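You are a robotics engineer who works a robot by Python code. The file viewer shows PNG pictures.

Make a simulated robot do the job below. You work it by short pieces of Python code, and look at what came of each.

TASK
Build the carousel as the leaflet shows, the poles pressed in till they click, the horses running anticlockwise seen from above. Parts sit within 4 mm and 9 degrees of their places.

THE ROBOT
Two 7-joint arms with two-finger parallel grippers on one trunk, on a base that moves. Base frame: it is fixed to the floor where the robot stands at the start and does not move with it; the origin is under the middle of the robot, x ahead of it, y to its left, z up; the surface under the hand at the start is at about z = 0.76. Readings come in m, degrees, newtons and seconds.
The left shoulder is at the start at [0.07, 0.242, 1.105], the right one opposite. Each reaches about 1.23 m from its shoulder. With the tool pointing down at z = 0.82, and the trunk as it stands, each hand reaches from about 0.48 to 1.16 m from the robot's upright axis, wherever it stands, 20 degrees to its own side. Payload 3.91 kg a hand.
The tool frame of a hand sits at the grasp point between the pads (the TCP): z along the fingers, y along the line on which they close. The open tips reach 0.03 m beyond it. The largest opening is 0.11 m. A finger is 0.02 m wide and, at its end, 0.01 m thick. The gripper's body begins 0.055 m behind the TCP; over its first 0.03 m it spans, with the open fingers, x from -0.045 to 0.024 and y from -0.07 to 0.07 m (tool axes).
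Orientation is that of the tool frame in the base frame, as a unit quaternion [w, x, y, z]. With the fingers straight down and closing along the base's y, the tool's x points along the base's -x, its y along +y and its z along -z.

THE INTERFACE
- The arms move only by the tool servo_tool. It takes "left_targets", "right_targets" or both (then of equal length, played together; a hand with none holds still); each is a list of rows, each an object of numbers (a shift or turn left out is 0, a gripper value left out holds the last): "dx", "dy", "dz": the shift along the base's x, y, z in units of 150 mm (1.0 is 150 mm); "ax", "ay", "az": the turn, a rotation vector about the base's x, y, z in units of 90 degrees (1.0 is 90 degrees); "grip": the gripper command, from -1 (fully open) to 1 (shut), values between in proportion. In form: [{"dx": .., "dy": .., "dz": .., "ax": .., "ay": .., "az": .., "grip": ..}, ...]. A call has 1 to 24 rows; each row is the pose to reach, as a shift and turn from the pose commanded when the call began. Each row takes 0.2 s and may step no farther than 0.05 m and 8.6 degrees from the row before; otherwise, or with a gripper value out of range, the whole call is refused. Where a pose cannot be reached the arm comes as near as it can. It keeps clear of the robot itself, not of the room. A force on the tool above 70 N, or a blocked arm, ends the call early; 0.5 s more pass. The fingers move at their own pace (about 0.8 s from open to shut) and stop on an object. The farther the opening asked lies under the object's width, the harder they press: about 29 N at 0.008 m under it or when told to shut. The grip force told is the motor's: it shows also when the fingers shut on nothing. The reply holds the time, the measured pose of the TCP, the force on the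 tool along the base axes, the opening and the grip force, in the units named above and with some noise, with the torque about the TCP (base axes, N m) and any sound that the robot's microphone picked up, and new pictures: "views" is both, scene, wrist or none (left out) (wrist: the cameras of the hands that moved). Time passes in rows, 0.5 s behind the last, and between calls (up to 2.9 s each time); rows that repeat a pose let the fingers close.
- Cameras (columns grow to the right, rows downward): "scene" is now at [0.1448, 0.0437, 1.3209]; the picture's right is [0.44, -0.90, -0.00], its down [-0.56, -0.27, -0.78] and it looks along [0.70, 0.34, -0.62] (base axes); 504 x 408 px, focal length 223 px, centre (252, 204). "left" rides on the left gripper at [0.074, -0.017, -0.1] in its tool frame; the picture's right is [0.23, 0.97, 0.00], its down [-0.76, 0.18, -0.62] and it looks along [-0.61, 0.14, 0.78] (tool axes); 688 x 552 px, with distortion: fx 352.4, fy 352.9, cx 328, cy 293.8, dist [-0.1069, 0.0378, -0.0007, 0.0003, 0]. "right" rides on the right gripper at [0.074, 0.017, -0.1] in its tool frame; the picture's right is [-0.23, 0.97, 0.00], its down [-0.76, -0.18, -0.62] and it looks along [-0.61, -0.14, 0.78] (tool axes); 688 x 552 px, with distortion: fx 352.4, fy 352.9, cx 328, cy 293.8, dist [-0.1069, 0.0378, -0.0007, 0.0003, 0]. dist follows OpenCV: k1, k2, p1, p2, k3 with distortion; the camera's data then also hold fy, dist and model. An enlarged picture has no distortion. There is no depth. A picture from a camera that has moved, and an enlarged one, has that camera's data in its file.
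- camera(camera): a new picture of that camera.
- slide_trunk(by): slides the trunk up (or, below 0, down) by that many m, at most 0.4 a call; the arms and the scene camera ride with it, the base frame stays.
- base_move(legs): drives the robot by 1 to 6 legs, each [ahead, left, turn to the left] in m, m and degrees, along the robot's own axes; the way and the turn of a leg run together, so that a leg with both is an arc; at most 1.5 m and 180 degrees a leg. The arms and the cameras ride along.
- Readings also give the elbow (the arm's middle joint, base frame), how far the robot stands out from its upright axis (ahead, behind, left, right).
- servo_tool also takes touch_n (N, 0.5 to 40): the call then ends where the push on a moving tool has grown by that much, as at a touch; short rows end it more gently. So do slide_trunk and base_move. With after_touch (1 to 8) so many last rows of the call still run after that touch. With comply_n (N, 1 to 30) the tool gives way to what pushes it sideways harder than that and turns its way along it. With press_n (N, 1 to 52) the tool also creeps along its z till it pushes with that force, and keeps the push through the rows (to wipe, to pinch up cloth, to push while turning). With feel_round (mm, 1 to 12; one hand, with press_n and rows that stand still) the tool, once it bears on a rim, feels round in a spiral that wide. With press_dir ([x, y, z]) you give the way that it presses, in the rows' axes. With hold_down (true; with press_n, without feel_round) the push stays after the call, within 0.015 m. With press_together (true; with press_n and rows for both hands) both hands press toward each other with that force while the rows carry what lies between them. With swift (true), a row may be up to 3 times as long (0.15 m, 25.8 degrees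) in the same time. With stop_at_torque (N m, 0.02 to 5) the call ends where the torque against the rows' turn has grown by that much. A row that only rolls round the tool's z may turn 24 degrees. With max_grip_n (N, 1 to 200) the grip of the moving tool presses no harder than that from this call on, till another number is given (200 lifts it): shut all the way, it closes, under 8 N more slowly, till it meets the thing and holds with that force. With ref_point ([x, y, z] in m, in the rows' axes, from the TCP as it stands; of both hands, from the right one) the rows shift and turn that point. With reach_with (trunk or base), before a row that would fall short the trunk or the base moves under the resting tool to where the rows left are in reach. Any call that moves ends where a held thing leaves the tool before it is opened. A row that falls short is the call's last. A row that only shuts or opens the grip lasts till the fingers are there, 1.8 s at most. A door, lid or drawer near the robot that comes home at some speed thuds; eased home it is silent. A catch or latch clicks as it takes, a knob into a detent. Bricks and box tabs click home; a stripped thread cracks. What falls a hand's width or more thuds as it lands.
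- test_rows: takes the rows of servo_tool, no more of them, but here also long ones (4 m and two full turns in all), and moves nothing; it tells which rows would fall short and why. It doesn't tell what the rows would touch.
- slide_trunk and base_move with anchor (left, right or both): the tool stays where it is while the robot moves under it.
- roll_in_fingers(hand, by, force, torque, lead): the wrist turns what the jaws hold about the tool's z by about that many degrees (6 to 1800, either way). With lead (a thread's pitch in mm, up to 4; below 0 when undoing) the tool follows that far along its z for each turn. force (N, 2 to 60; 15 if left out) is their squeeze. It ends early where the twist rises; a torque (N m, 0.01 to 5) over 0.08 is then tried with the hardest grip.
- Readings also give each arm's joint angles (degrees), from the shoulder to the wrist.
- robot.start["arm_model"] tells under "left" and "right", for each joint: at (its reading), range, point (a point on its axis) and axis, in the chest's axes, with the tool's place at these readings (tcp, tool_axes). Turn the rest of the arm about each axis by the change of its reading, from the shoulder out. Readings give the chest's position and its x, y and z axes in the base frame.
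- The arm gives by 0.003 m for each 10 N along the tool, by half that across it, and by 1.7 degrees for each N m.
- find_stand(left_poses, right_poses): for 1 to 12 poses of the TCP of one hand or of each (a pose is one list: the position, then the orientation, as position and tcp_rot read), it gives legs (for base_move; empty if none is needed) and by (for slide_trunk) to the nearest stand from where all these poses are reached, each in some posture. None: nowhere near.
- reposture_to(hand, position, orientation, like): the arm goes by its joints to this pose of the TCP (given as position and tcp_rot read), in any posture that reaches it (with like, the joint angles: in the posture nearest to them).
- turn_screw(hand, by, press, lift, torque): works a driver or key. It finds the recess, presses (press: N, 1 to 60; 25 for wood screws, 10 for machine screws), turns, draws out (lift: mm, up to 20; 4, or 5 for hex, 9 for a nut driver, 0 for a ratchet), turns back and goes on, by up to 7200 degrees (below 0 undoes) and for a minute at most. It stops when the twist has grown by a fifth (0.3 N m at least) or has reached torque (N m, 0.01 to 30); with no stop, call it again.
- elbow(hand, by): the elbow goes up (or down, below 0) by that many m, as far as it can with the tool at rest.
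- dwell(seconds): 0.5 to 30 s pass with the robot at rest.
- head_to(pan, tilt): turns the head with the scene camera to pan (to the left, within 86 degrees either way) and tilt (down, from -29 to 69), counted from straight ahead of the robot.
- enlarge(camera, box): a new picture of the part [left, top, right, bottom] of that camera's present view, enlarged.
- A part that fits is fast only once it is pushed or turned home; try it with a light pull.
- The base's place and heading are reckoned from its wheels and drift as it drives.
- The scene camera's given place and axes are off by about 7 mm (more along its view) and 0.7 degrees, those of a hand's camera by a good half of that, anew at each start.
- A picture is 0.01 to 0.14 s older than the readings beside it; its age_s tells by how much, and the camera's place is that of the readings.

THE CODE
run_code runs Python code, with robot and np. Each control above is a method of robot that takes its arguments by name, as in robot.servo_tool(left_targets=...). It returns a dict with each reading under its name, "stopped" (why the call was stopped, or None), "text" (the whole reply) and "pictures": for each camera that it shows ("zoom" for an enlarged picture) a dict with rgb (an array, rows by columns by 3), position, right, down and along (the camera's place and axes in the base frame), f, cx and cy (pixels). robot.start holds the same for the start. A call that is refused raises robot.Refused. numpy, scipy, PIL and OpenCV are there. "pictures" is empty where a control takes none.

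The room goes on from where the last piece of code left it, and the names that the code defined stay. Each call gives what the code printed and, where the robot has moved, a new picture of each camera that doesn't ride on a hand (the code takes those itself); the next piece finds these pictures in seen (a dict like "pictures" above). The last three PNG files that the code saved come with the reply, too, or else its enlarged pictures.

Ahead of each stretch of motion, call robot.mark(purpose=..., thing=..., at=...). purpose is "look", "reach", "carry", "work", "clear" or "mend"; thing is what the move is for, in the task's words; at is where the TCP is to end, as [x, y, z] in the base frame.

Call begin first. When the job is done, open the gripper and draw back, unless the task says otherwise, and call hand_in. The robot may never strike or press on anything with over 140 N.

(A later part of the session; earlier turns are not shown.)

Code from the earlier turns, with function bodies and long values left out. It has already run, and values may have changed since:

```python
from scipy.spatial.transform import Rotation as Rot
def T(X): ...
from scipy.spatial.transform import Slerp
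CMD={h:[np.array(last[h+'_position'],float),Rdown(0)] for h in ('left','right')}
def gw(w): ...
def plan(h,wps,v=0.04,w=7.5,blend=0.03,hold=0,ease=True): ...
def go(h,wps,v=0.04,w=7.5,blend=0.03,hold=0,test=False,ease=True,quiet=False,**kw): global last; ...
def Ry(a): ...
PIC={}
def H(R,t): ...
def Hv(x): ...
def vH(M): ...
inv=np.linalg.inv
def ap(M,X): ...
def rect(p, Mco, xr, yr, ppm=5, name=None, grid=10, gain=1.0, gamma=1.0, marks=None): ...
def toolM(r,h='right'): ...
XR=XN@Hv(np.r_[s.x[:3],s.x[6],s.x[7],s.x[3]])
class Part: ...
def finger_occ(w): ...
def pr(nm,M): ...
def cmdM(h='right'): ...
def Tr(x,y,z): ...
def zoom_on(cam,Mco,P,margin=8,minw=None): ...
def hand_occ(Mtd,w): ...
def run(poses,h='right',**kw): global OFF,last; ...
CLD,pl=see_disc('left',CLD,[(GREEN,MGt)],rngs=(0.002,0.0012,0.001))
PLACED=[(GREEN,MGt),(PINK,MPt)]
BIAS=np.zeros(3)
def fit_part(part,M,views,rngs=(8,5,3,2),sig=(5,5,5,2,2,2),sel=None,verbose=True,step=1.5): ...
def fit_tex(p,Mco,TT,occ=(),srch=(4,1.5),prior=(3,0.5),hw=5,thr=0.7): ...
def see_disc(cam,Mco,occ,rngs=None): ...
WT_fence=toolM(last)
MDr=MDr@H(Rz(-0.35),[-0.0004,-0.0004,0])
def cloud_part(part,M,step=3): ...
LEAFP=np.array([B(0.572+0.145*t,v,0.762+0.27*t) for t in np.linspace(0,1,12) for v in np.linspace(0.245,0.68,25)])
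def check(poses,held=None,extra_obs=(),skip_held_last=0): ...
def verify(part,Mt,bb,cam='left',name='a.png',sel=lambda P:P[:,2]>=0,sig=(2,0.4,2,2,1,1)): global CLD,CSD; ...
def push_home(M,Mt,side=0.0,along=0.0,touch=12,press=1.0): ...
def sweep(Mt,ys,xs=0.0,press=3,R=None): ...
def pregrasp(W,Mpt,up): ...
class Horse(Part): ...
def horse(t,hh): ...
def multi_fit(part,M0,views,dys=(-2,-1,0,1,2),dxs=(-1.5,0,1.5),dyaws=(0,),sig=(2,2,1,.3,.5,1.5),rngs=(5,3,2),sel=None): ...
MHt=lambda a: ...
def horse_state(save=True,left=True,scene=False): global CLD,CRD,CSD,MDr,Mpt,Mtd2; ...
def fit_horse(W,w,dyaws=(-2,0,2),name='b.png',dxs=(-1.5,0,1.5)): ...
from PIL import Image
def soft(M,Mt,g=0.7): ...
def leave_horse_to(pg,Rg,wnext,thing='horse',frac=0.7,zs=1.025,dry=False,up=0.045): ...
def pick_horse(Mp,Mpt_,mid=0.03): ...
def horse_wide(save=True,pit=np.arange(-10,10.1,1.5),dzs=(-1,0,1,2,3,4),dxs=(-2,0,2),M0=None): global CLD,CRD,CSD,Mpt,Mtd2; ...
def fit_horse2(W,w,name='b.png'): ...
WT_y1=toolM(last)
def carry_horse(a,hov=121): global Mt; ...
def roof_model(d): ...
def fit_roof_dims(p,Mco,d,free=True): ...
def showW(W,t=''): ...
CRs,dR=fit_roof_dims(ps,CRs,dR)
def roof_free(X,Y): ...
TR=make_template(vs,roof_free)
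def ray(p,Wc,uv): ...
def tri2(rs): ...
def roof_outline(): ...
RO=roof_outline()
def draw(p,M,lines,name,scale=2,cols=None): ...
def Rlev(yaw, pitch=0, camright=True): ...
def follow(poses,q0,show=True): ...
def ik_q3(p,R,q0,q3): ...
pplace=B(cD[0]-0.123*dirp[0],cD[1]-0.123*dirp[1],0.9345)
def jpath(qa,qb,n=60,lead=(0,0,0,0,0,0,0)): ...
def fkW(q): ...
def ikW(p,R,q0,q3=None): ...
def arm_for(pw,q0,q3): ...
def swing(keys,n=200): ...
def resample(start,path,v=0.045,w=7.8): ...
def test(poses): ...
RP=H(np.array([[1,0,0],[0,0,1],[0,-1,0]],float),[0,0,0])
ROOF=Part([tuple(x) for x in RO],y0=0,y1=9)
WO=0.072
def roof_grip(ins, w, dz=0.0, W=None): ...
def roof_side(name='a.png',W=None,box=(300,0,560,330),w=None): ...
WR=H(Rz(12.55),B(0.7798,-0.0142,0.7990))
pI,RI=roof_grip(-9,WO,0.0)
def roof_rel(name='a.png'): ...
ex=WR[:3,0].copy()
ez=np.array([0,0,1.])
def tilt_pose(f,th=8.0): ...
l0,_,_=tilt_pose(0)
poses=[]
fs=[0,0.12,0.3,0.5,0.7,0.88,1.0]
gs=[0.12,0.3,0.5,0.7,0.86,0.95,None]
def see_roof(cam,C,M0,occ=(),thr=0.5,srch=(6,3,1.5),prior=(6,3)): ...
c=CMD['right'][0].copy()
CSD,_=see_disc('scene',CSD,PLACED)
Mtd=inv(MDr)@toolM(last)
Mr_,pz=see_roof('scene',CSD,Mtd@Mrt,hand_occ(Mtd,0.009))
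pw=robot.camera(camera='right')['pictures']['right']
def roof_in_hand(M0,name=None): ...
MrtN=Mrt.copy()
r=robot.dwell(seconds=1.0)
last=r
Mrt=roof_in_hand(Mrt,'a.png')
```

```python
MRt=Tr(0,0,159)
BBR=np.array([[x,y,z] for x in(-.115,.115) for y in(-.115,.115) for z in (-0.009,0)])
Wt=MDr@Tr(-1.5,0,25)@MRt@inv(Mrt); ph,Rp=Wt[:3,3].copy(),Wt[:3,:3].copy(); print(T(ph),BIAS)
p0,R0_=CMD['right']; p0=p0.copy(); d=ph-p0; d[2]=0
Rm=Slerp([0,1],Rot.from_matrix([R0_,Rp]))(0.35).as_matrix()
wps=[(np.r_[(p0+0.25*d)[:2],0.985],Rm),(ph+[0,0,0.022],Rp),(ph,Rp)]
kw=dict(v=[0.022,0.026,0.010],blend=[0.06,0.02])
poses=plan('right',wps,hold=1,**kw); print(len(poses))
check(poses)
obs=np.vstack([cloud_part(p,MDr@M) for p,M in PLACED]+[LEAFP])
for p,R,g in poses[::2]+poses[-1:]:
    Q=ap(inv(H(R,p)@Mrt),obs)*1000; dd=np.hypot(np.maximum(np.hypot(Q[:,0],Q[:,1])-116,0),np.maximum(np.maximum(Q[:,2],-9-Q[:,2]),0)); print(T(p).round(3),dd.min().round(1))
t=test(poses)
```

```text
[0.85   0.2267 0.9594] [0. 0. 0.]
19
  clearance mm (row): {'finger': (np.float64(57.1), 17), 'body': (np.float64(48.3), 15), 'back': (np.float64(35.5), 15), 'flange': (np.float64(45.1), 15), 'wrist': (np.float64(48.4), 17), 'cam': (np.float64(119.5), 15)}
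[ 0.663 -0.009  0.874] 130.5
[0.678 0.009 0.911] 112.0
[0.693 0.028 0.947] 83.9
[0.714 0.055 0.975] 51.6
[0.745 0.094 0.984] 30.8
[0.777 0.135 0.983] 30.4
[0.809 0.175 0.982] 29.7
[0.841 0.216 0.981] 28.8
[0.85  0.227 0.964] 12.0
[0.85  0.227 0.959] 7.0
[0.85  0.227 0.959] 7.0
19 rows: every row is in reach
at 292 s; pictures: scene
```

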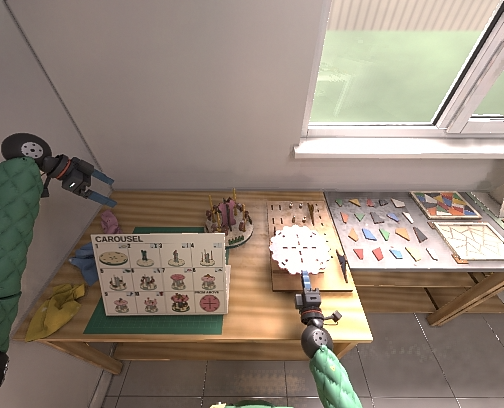

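```python
ph=ph+[0,0,0.002]
wps=[(np.r_[(p0+0.25*d)[:2],0.987],Rm),(ph+[0,0,0.022],Rp),(ph,Rp)]
robot.mark(purpose='carry',thing='roof',at=(ph-[0,0,0.027]).tolist())
r=go('right',wps,hold=1,**kw); assert r['stopped'] is None
ROOFO=Part([tuple(x) for x in RO],y0=0,y1=9)
def roof_state(M0=None,save=True):
    global CSD,CLD
    Mtd=inv(MDr)@toolM(last); M0=Mtd@Mrt if M0 is None else M0
    occ=PLACED+[(ROOF,M0@RP)]+hand_occ(Mtd,0.009); out=[]
    for cam,nm in (('scene','a.png'),('left','b.png')):
        C,_=see_disc(cam,CSD if cam=='scene' else CLD,occ)
        if cam=='scene': CSD=C
        else: CLD=C
        M,pz=see_roof(cam,C,M0,hand_occ(Mtd,0.009)); pr('   roof in its place frame',inv(MRt)@M); out.append(M)
        if save:
            L=[np.c_[RO,0*RO[:,0]]]
            for P_,N_ in [roof_model(dR)]: L.append(P_*1000)
            draw(pz,C@M,L,nm,2)
    pr('   by readings',inv(MRt)@Mtd@Mrt); return out
Ms_,Ml_=roof_state()
pw=robot.camera(camera='right')['pictures']['right']; Image.fromarray(np.rot90(pw['rgb'],-1)).resize((828,1032),Image.LANCZOS).save('c.png')
```

```text
t 295.9 stop None | right T [0.8476 0.2267 0.9617] F [0.3, 0.4, -3.3] M [-0.18, 0.24, 0.01] w 0.0087 g 29.0
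   q [8.9, 14.2, -41.1, 109.3, -38.2, -25.7, -37.8] elbow [ 0.319 -0.194  0.861] chest [0.1096, 0.187, 1.3808] out [0.745, 0.27, 0.689, 0.436]
   err mm [-2.4 -0.4  0.3] deg [-0.22 -0.19  0.17]
   >> ["right joints allow a turn about the tool's z of: [120.0, -220.0]"]
  disc scene patches 36 med 0.02
  roof scene patches 529 med 0.02
   roof in its place frame [-1.55  0.88 28.26] [-0.31 -0.09 -0.  ]
  disc left patches 180 med 0.02
  roof left patches 535 med 0.02
   roof in its place frame [-1.28  0.55 27.96] [-0.23 -0.11  0.07]
   by readings [-3.65  1.45 27.3 ] [-0.29 -0.02  0.17]
at 296 s; pictures: scene, a.png, b.png, c.png
```

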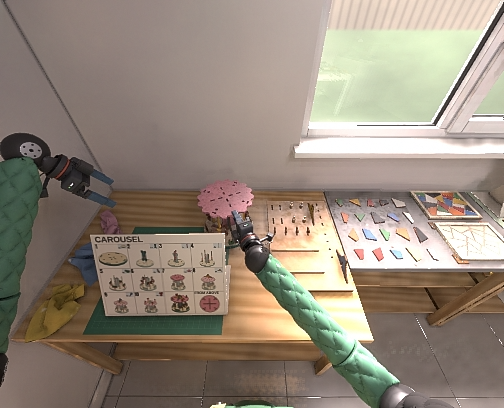

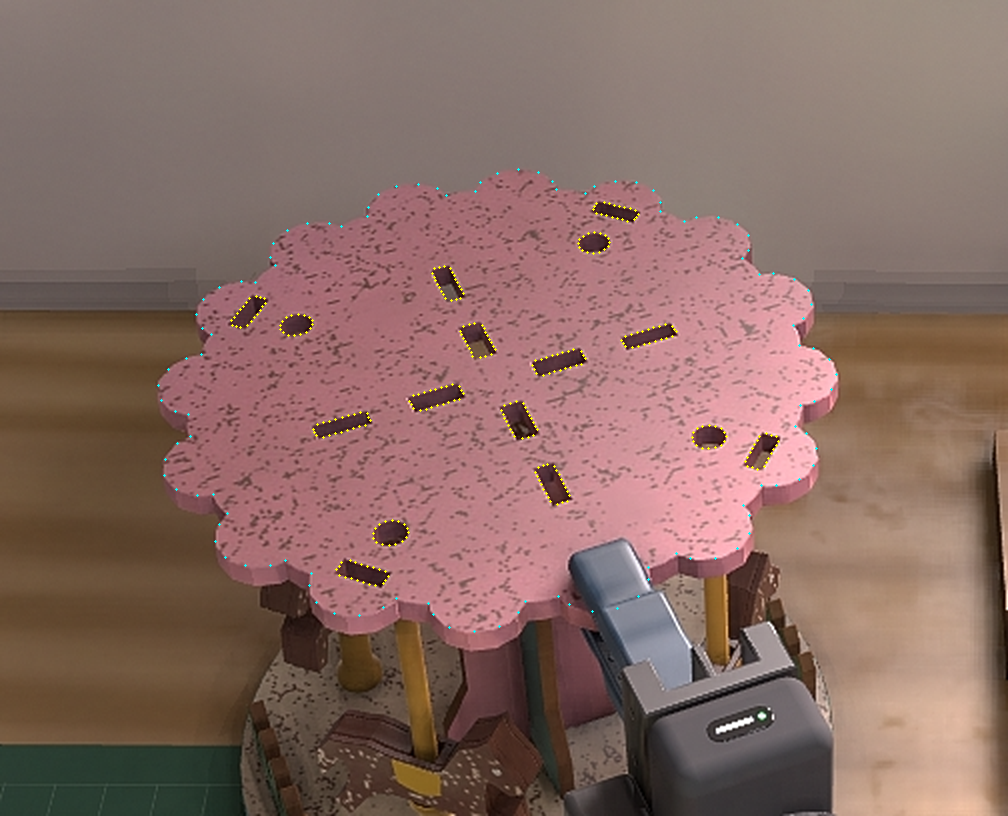

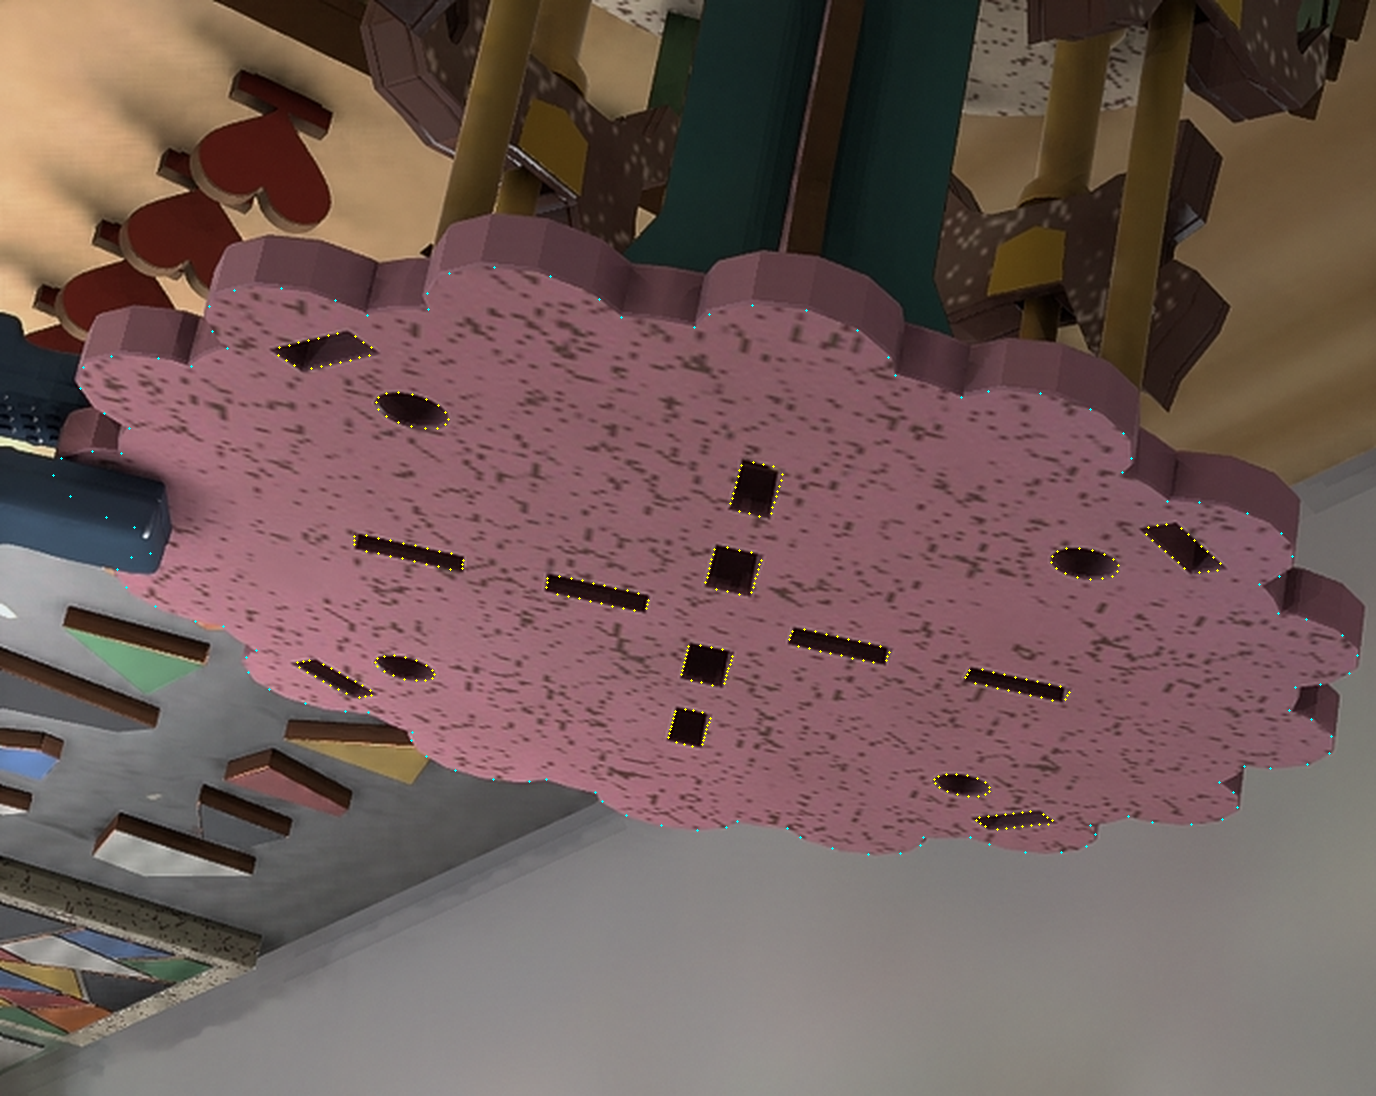

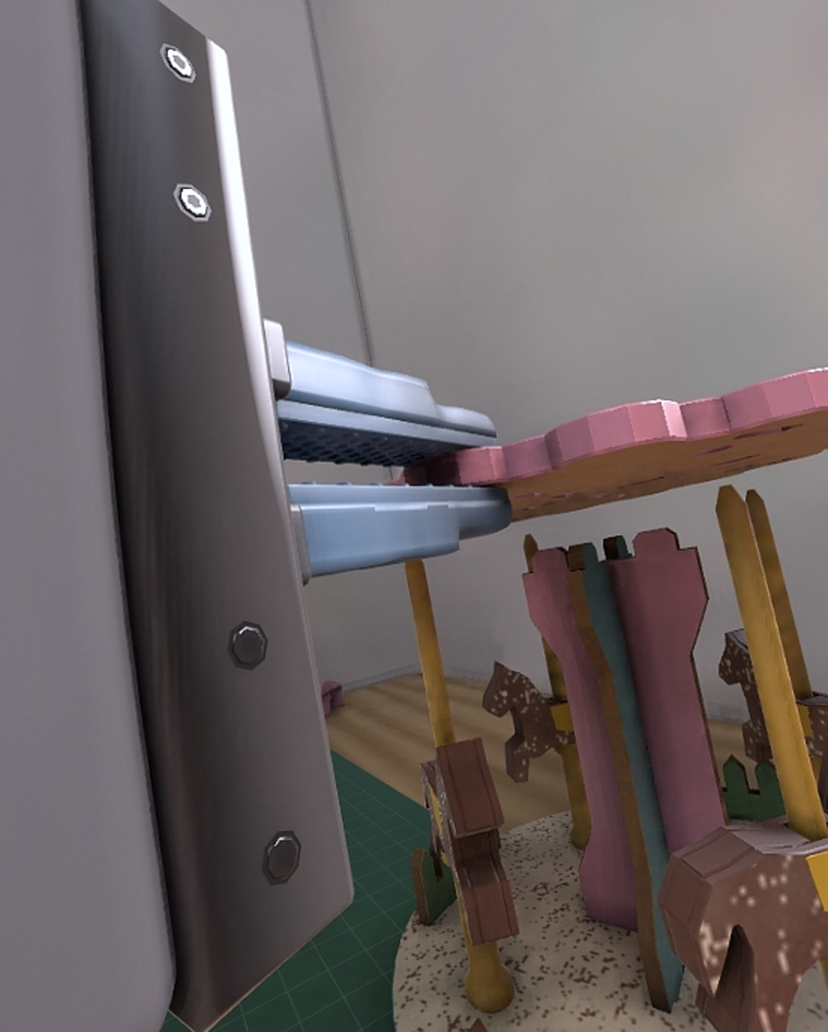

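```python
def roof_move(M,zend,g=(0.6,0.6),rot=0.7,step=3.5,touch=4,extra_rows=1):
    D=inv(MRt)@M; v=vH(D); tgt=np.array([v[0]*(1-g[0]),v[1]*(1-g[1]),0]); Mg=MRt@H(Rot.from_rotvec(v[3:]*(1-rot)).as_matrix(),tgt)
    W=MDr@Mg@inv(M)@inv(MDr)@cmdM(); h0=D[2,3]*1000; n=max(1,int(np.ceil((h0-zend)/step)))
    zs=list(np.linspace(h0,zend,n+1)[1:])+[zend]*extra_rows
    return run([(W[:3,3]+[0,0,z/1000],W[:3,:3],1.0) for z in zs],touch_n=touch)
def avg(Ma,Mb,w=0.5): return Ma@Hv(vH(inv(Ma)@Mb)*w)
M=avg(Ms_,Ml_,0.7)
r=roof_move(M,12.0,g=(0.5,0.6))
Ms_,Ml_=roof_state(M0=MRt@Tr(0,0,12))
pw=robot.enlarge(camera='right',box=[250,20,530,245])['pictures']['zoom']; Image.fromarray(np.rot90(pw['rgb'],-1)).resize((828,1032),Image.LANCZOS).save('c.png')
```

```text
t 297.3 stop None | right T [0.8505 0.2257 0.9463] F [-0.4, 0.0, -2.5] M [-0.17, 0.25, 0.02] w 0.0087 g 28.4
   q [7.8, 13.3, -40.0, 107.7, -39.9, -23.6, -36.9] elbow [ 0.308 -0.188  0.858] chest [0.1095, 0.1873, 1.3808] out [0.745, 0.27, 0.689, 0.428]
   err mm [ 0.  -1.   0.7] []
  disc scene patches 39 med 0.02
  roof scene patches 530 med 0.02
   roof in its place frame [-0.09 -0.76 12.92] [-0.11 -0.13 -0.04]
  disc left patches 180 med 0.02
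  roof left patches 542 med 0.02
   roof in its place frame [ 0.13 -1.04 12.63] [-0.04 -0.17  0.04]
   by readings [-1.39 -0.79 11.97] [-0.18 -0.06  0.14]
at 297 s; pictures: scene, a.png, b.png, c.png
```

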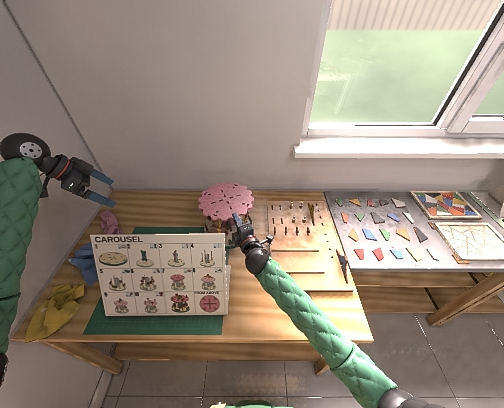

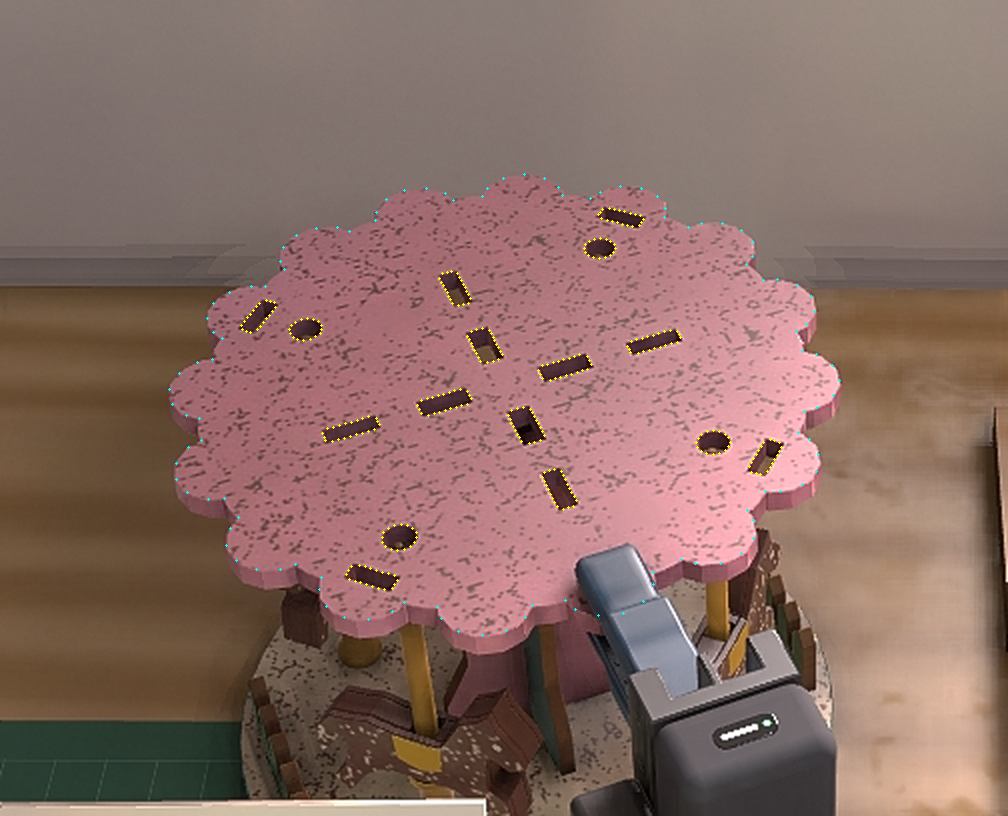

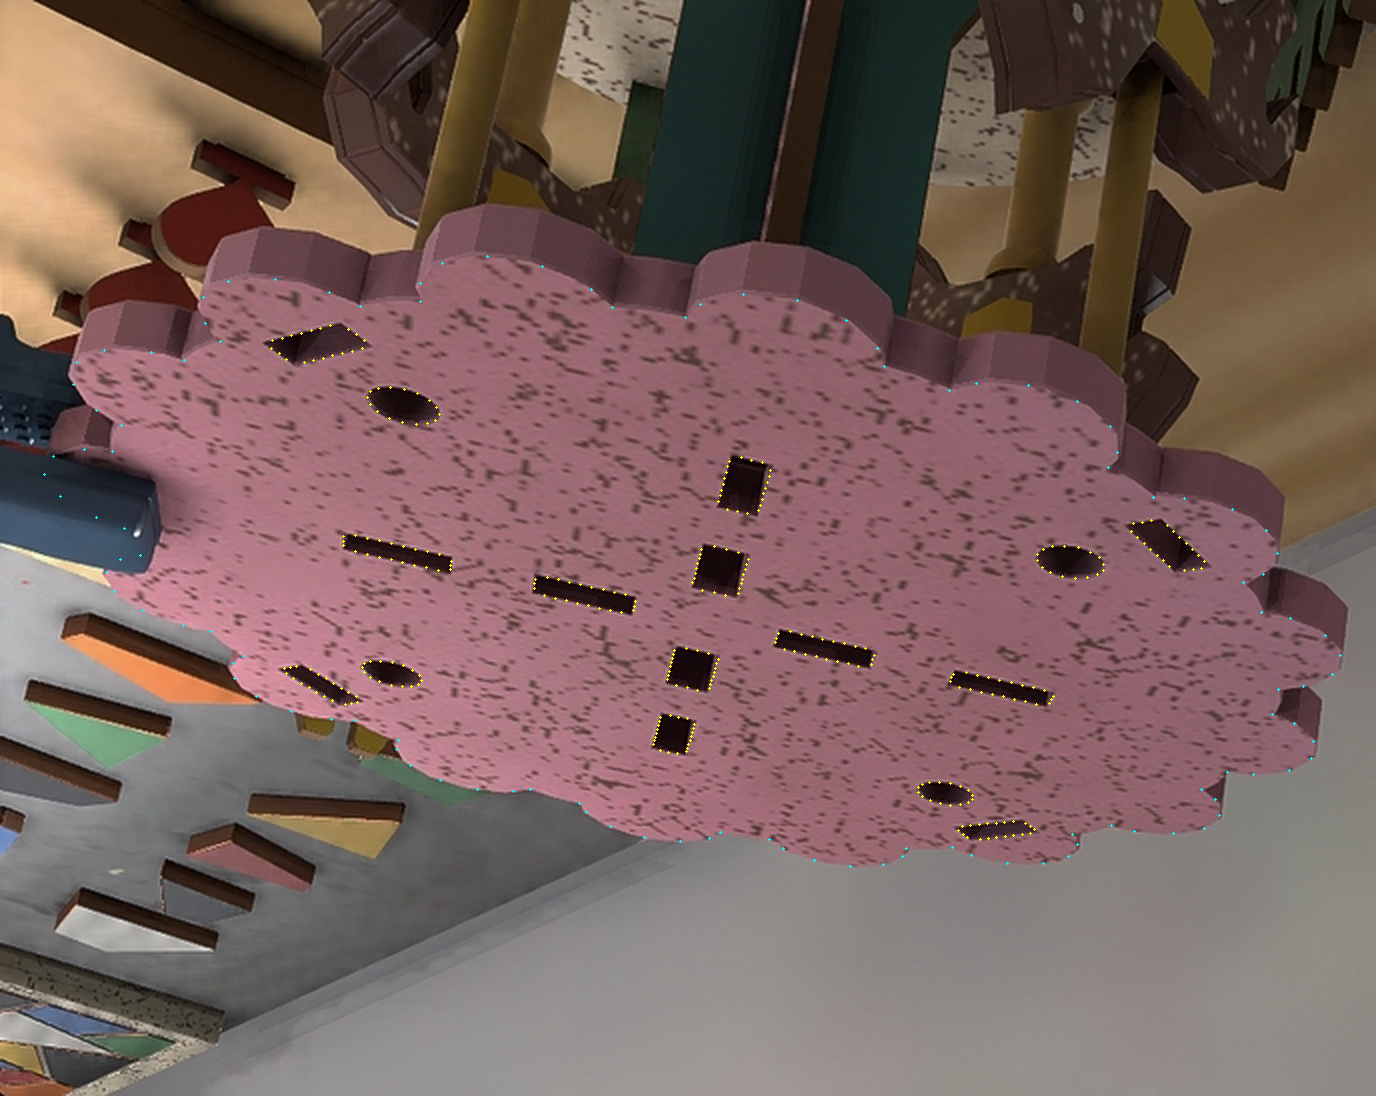

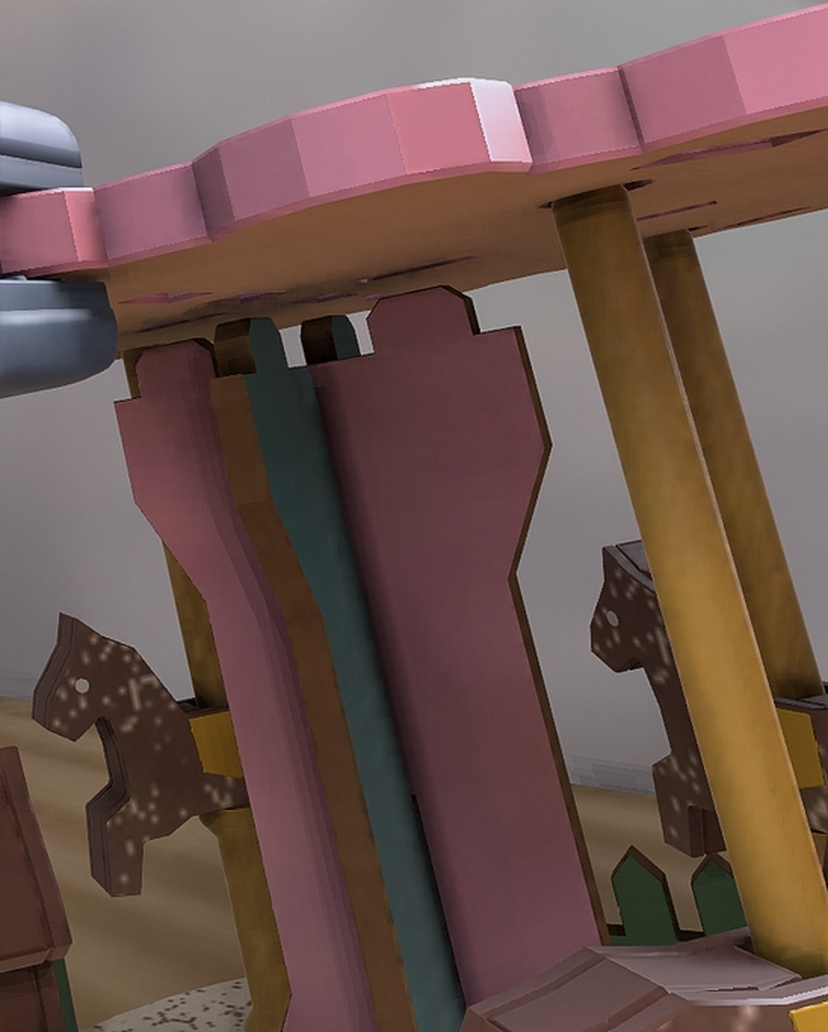

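```python
M=avg(Ms_,Ml_,0.6)
r=roof_move(M,0.2,g=(0.5,0.75),step=2.2,touch=3.5,extra_rows=2)
Ms_,Ml_=roof_state(M0=MRt@Tr(0,0,max(0,(inv(MRt)@inv(MDr)@toolM(last)@Mrt)[2,3]*1000+0.7)))
pw=robot.enlarge(camera='right',box=[250,20,530,245])['pictures']['zoom']; Image.fromarray(np.rot90(pw['rgb'],-1)).resize((828,1032),Image.LANCZOS).save('c.png')
```

```text
t 299.1 stop None | right T [0.8499 0.2274 0.9336] F [0.5, -0.2, -3.2] M [-0.15, 0.24, -0.01] w 0.0087 g 28.6
   q [6.9, 12.4, -39.2, 106.5, -41.4, -21.9, -36.3] elbow [ 0.299 -0.179  0.854] chest [0.1094, 0.1873, 1.3808] out [0.745, 0.27, 0.689, 0.419]
   err mm [-0.4 -0.   0.4] []
  disc scene patches 39 med 0.02
  roof scene patches 531 med 0.02
   roof in its place frame [0.43 0.63 0.26] [-0.1  -0.11 -0.05]
  disc left patches 179 med 0.02
  roof left patches 537 med 0.02
   roof in its place frame [0.6  0.36 0.02] [-0.02 -0.16  0.04]
   by readings [-1.23  0.96 -0.73] [-0.18 -0.06  0.14]
at 299 s; pictures: scene, a.png, b.png, c.png
```

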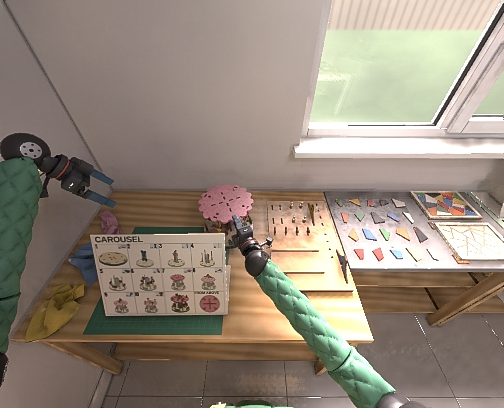

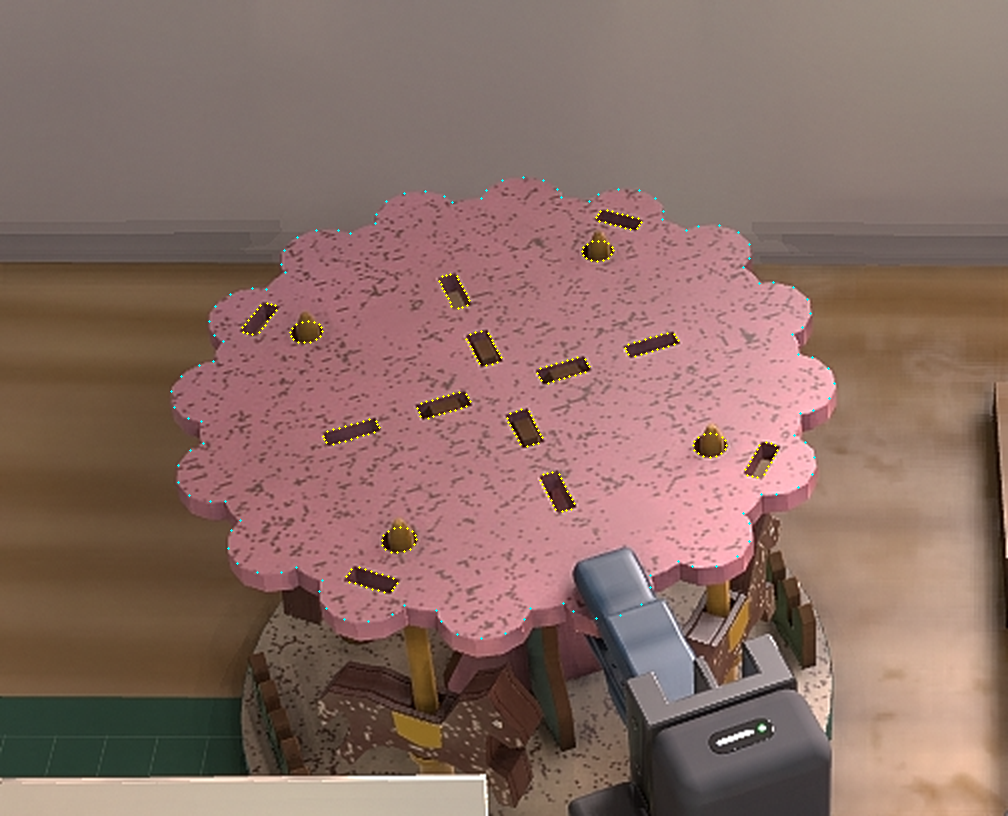

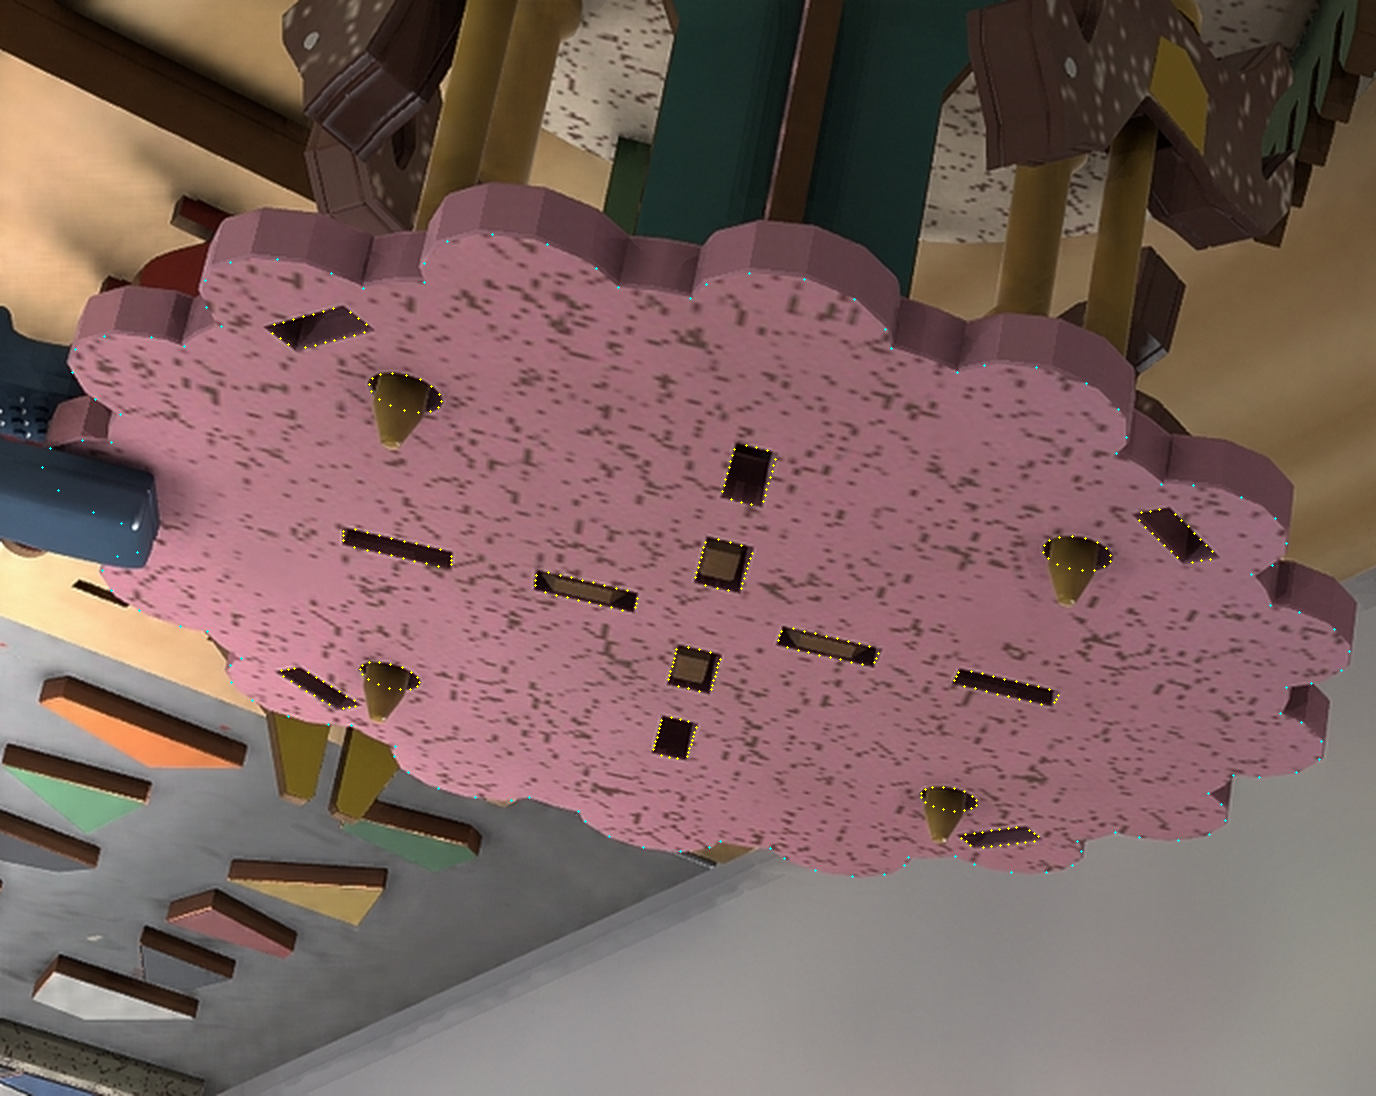

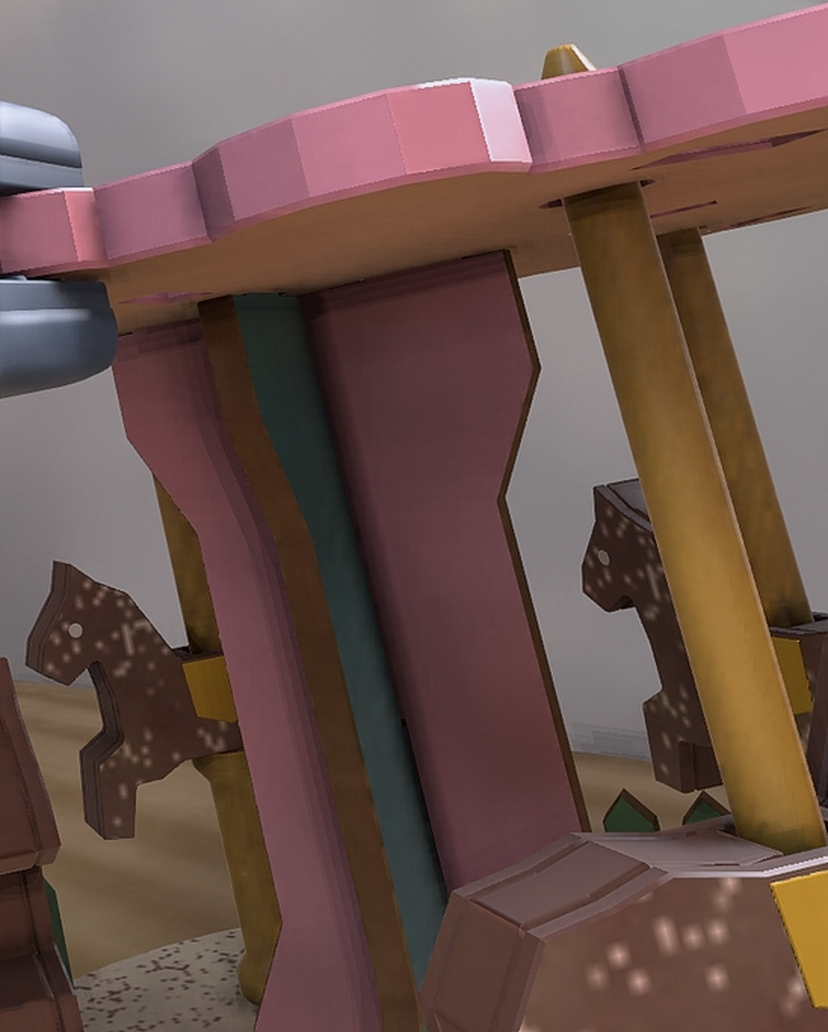

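```python
py=PIC['yel_r1']; Wc_y=WT_y1@XR; Wc_s=MDr@inv(CSD)
pz=robot.enlarge(camera='scene',box=[285,190,345,239])['pictures']['zoom']; PIC['yel_s']=pz; Image.fromarray(pz['rgb']).resize((1260,1020),Image.LANCZOS).save('b.png')
Image.fromarray(py['rgb']).resize((1376,1096),Image.LANCZOS).save('a.png')
pb=robot.enlarge(camera='scene',box=[315,240,375,289])['pictures']['zoom']; PIC['blue_s']=pb; Image.fromarray(pb['rgb']).resize((1260,1020),Image.LANCZOS).save('c.png')
```

```text
at 299 s; pictures: b.png, a.png, c.png
```

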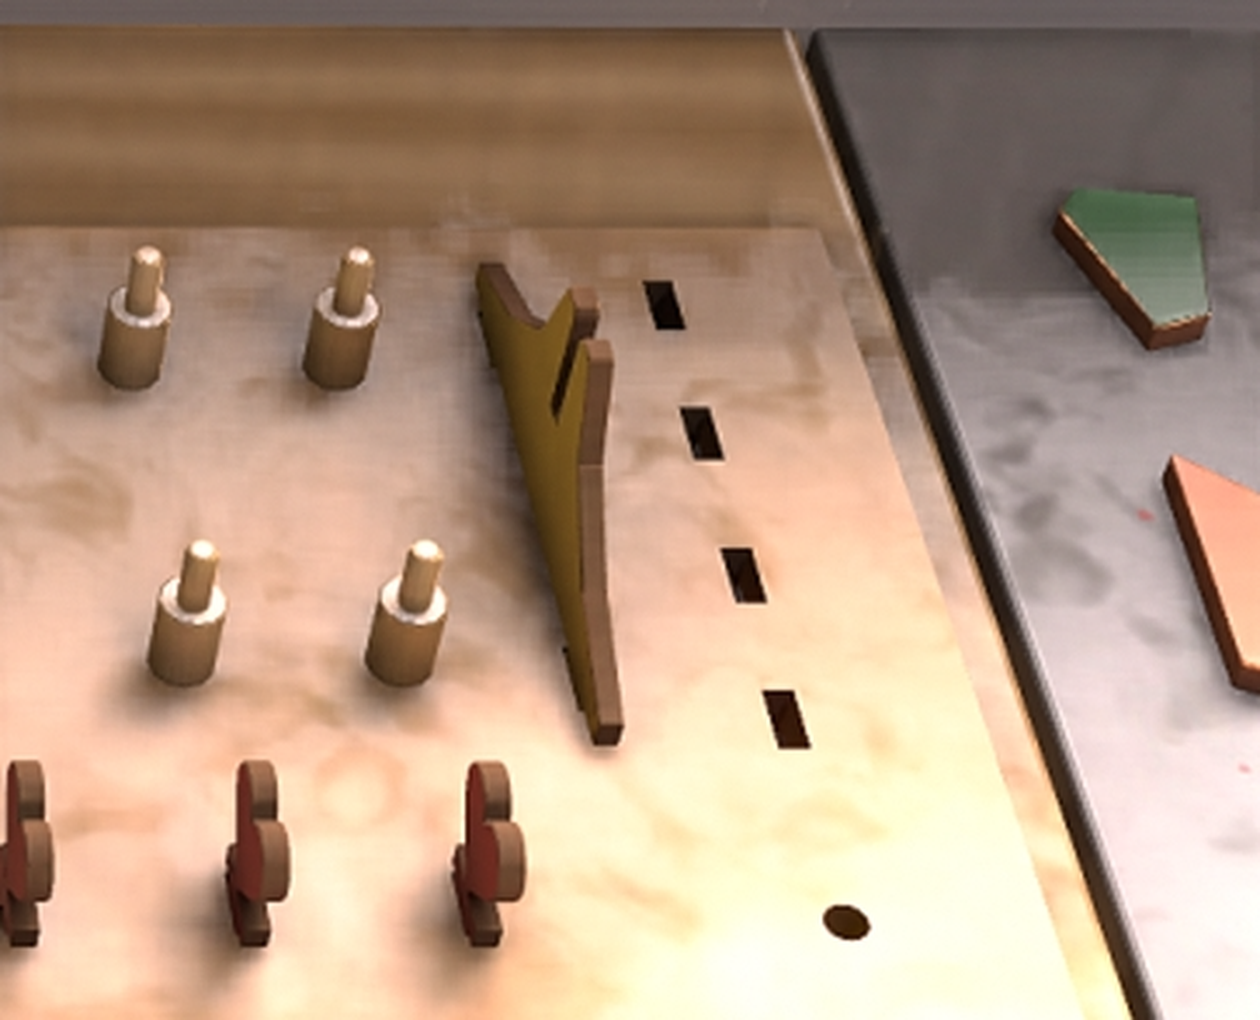

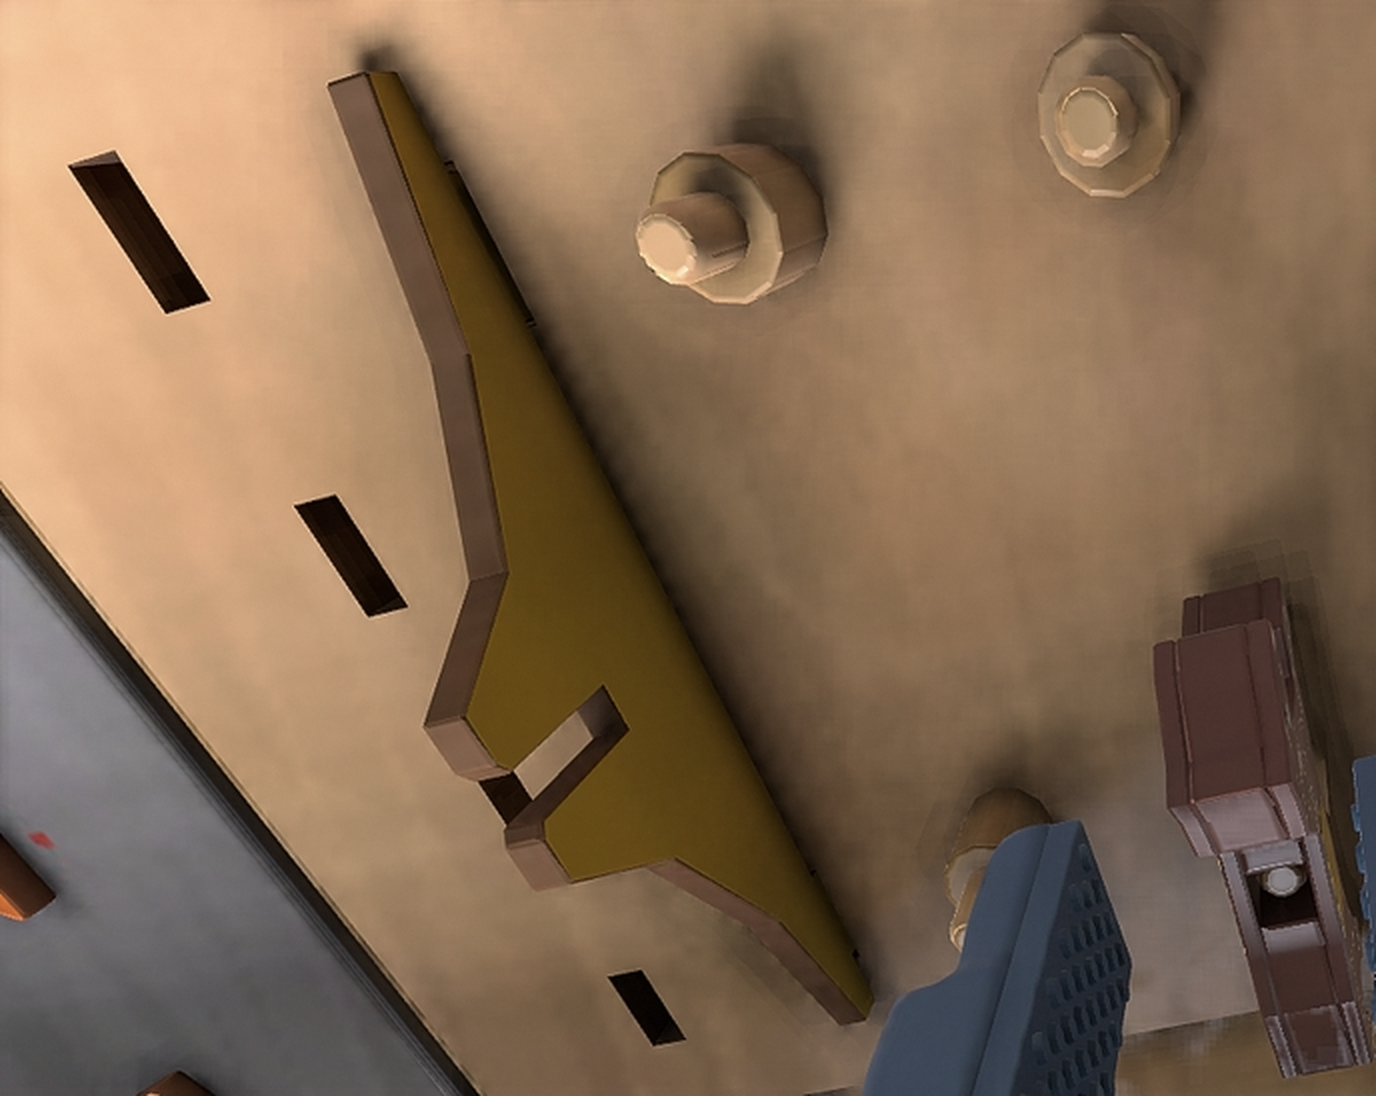

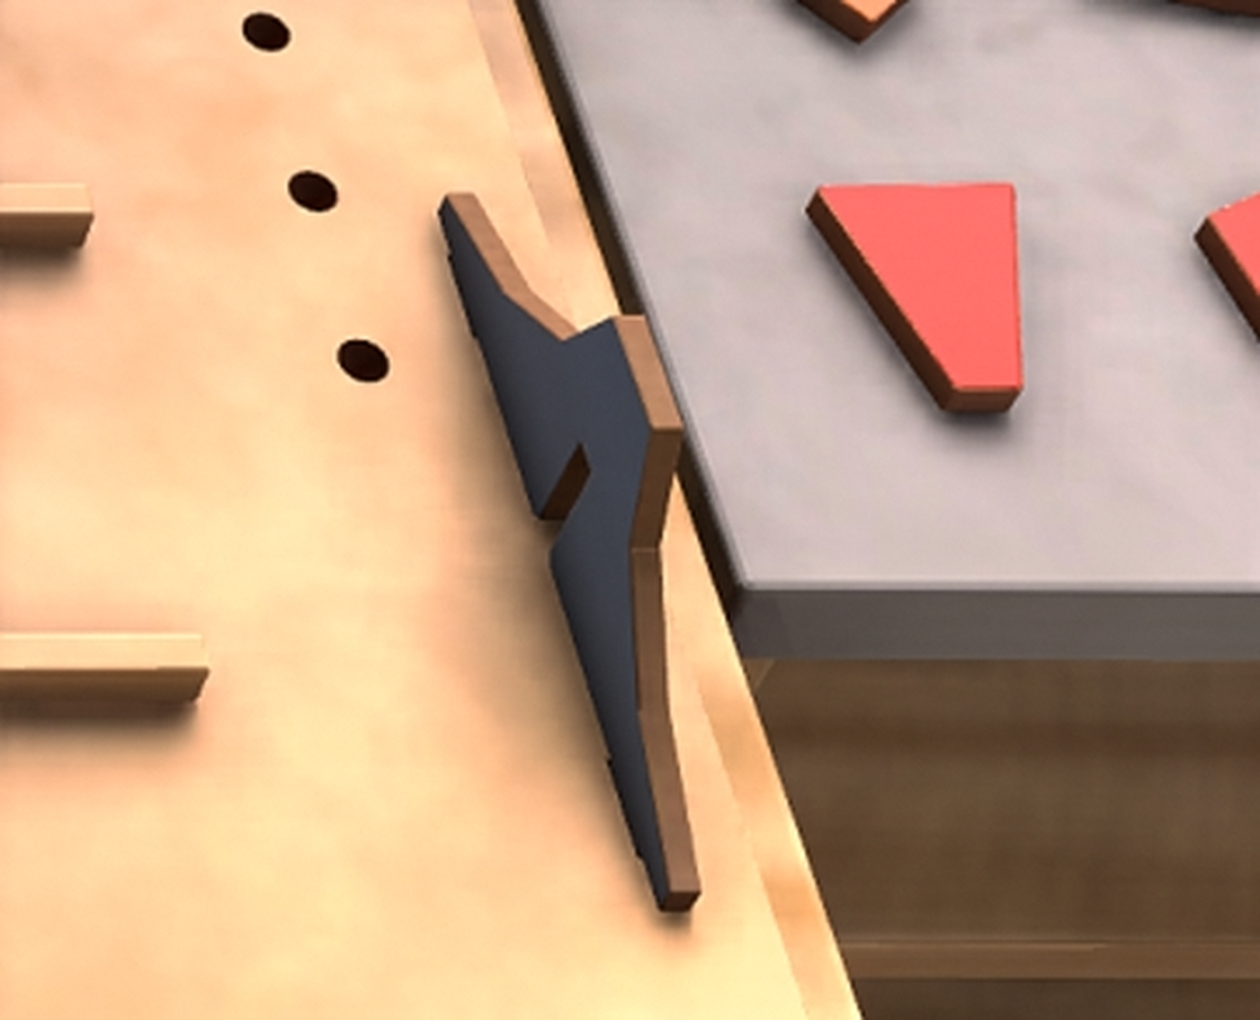

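```python
def onz(p,Wc,uv,z):
    o,d=ray(p,Wc,np.array(uv,float)); return o+d*(z-o[2])/d[2]
a=onz(py,Wc_y,np.array((398,72))/2,0.7787); b=onz(py,Wc_y,np.array((873,1003))/2,0.7787); print(T(a),T(b),np.linalg.norm(a-b))
def plane_from(a,b):
    ex=(b-a)/np.linalg.norm(b-a); return H(np.array([ex,[0,0,1.],np.cross(ex,[0,0,1.])]).T,(a+b)/2)
Py=plane_from(a,b); rect(py,inv(Wc_y)@Py,(-80,80),(-10,70),ppm=8,name='a.png',grid=5,gain=1.5)
a2=onz(PIC['blue_s'],Wc_s,np.array((660,910))/2.5,0.7782); b2=onz(PIC['blue_s'],Wc_s,np.array((438,216))/2.5,0.7782); print(T(a2),T(b2),np.linalg.norm(a2-b2))
Pb=plane_from(a2,b2); rect(PIC['blue_s'],inv(Wc_s)@Pb,(-80,80),(-10,70),ppm=8,name='b.png',grid=5,gain=1.5)
a3=onz(PIC['yel_s'],Wc_s,np.array((594,744))/2.5,0.7782); b3=onz(PIC['yel_s'],Wc_s,np.array((475,282))/2.5,0.7782); print(T(a3),T(b3))
pf_=PIC['fence_r']; Wc_f=WT_fence@XR
a4=onz(pf_,Wc_f,(294,162),0.7785); b4=onz(pf_,Wc_f,(346,253),0.7785); print(T(a4),T(b4),np.linalg.norm(a4-b4))
Ph=plane_from(a4,b4); rect(pf_,inv(Wc_f)@Ph,(-25,25),(-5,42),ppm=20,name='c.png',grid=5,gain=2)
```

```text
[ 0.972  -0.1167  0.7787] [ 1.1216 -0.1163  0.7787] 0.14961292528439848
[ 0.6874 -0.1894  0.7782] [ 0.8362 -0.1878  0.7782] 0.14884910450948358
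[ 0.9722 -0.1176  0.7782] [ 1.1218 -0.1161  0.7782]
[0.9142 0.0716 0.7785] [0.9378 0.0711 0.7785] 0.02362871374591515
at 299 s; pictures: a.png, b.png, c.png
```

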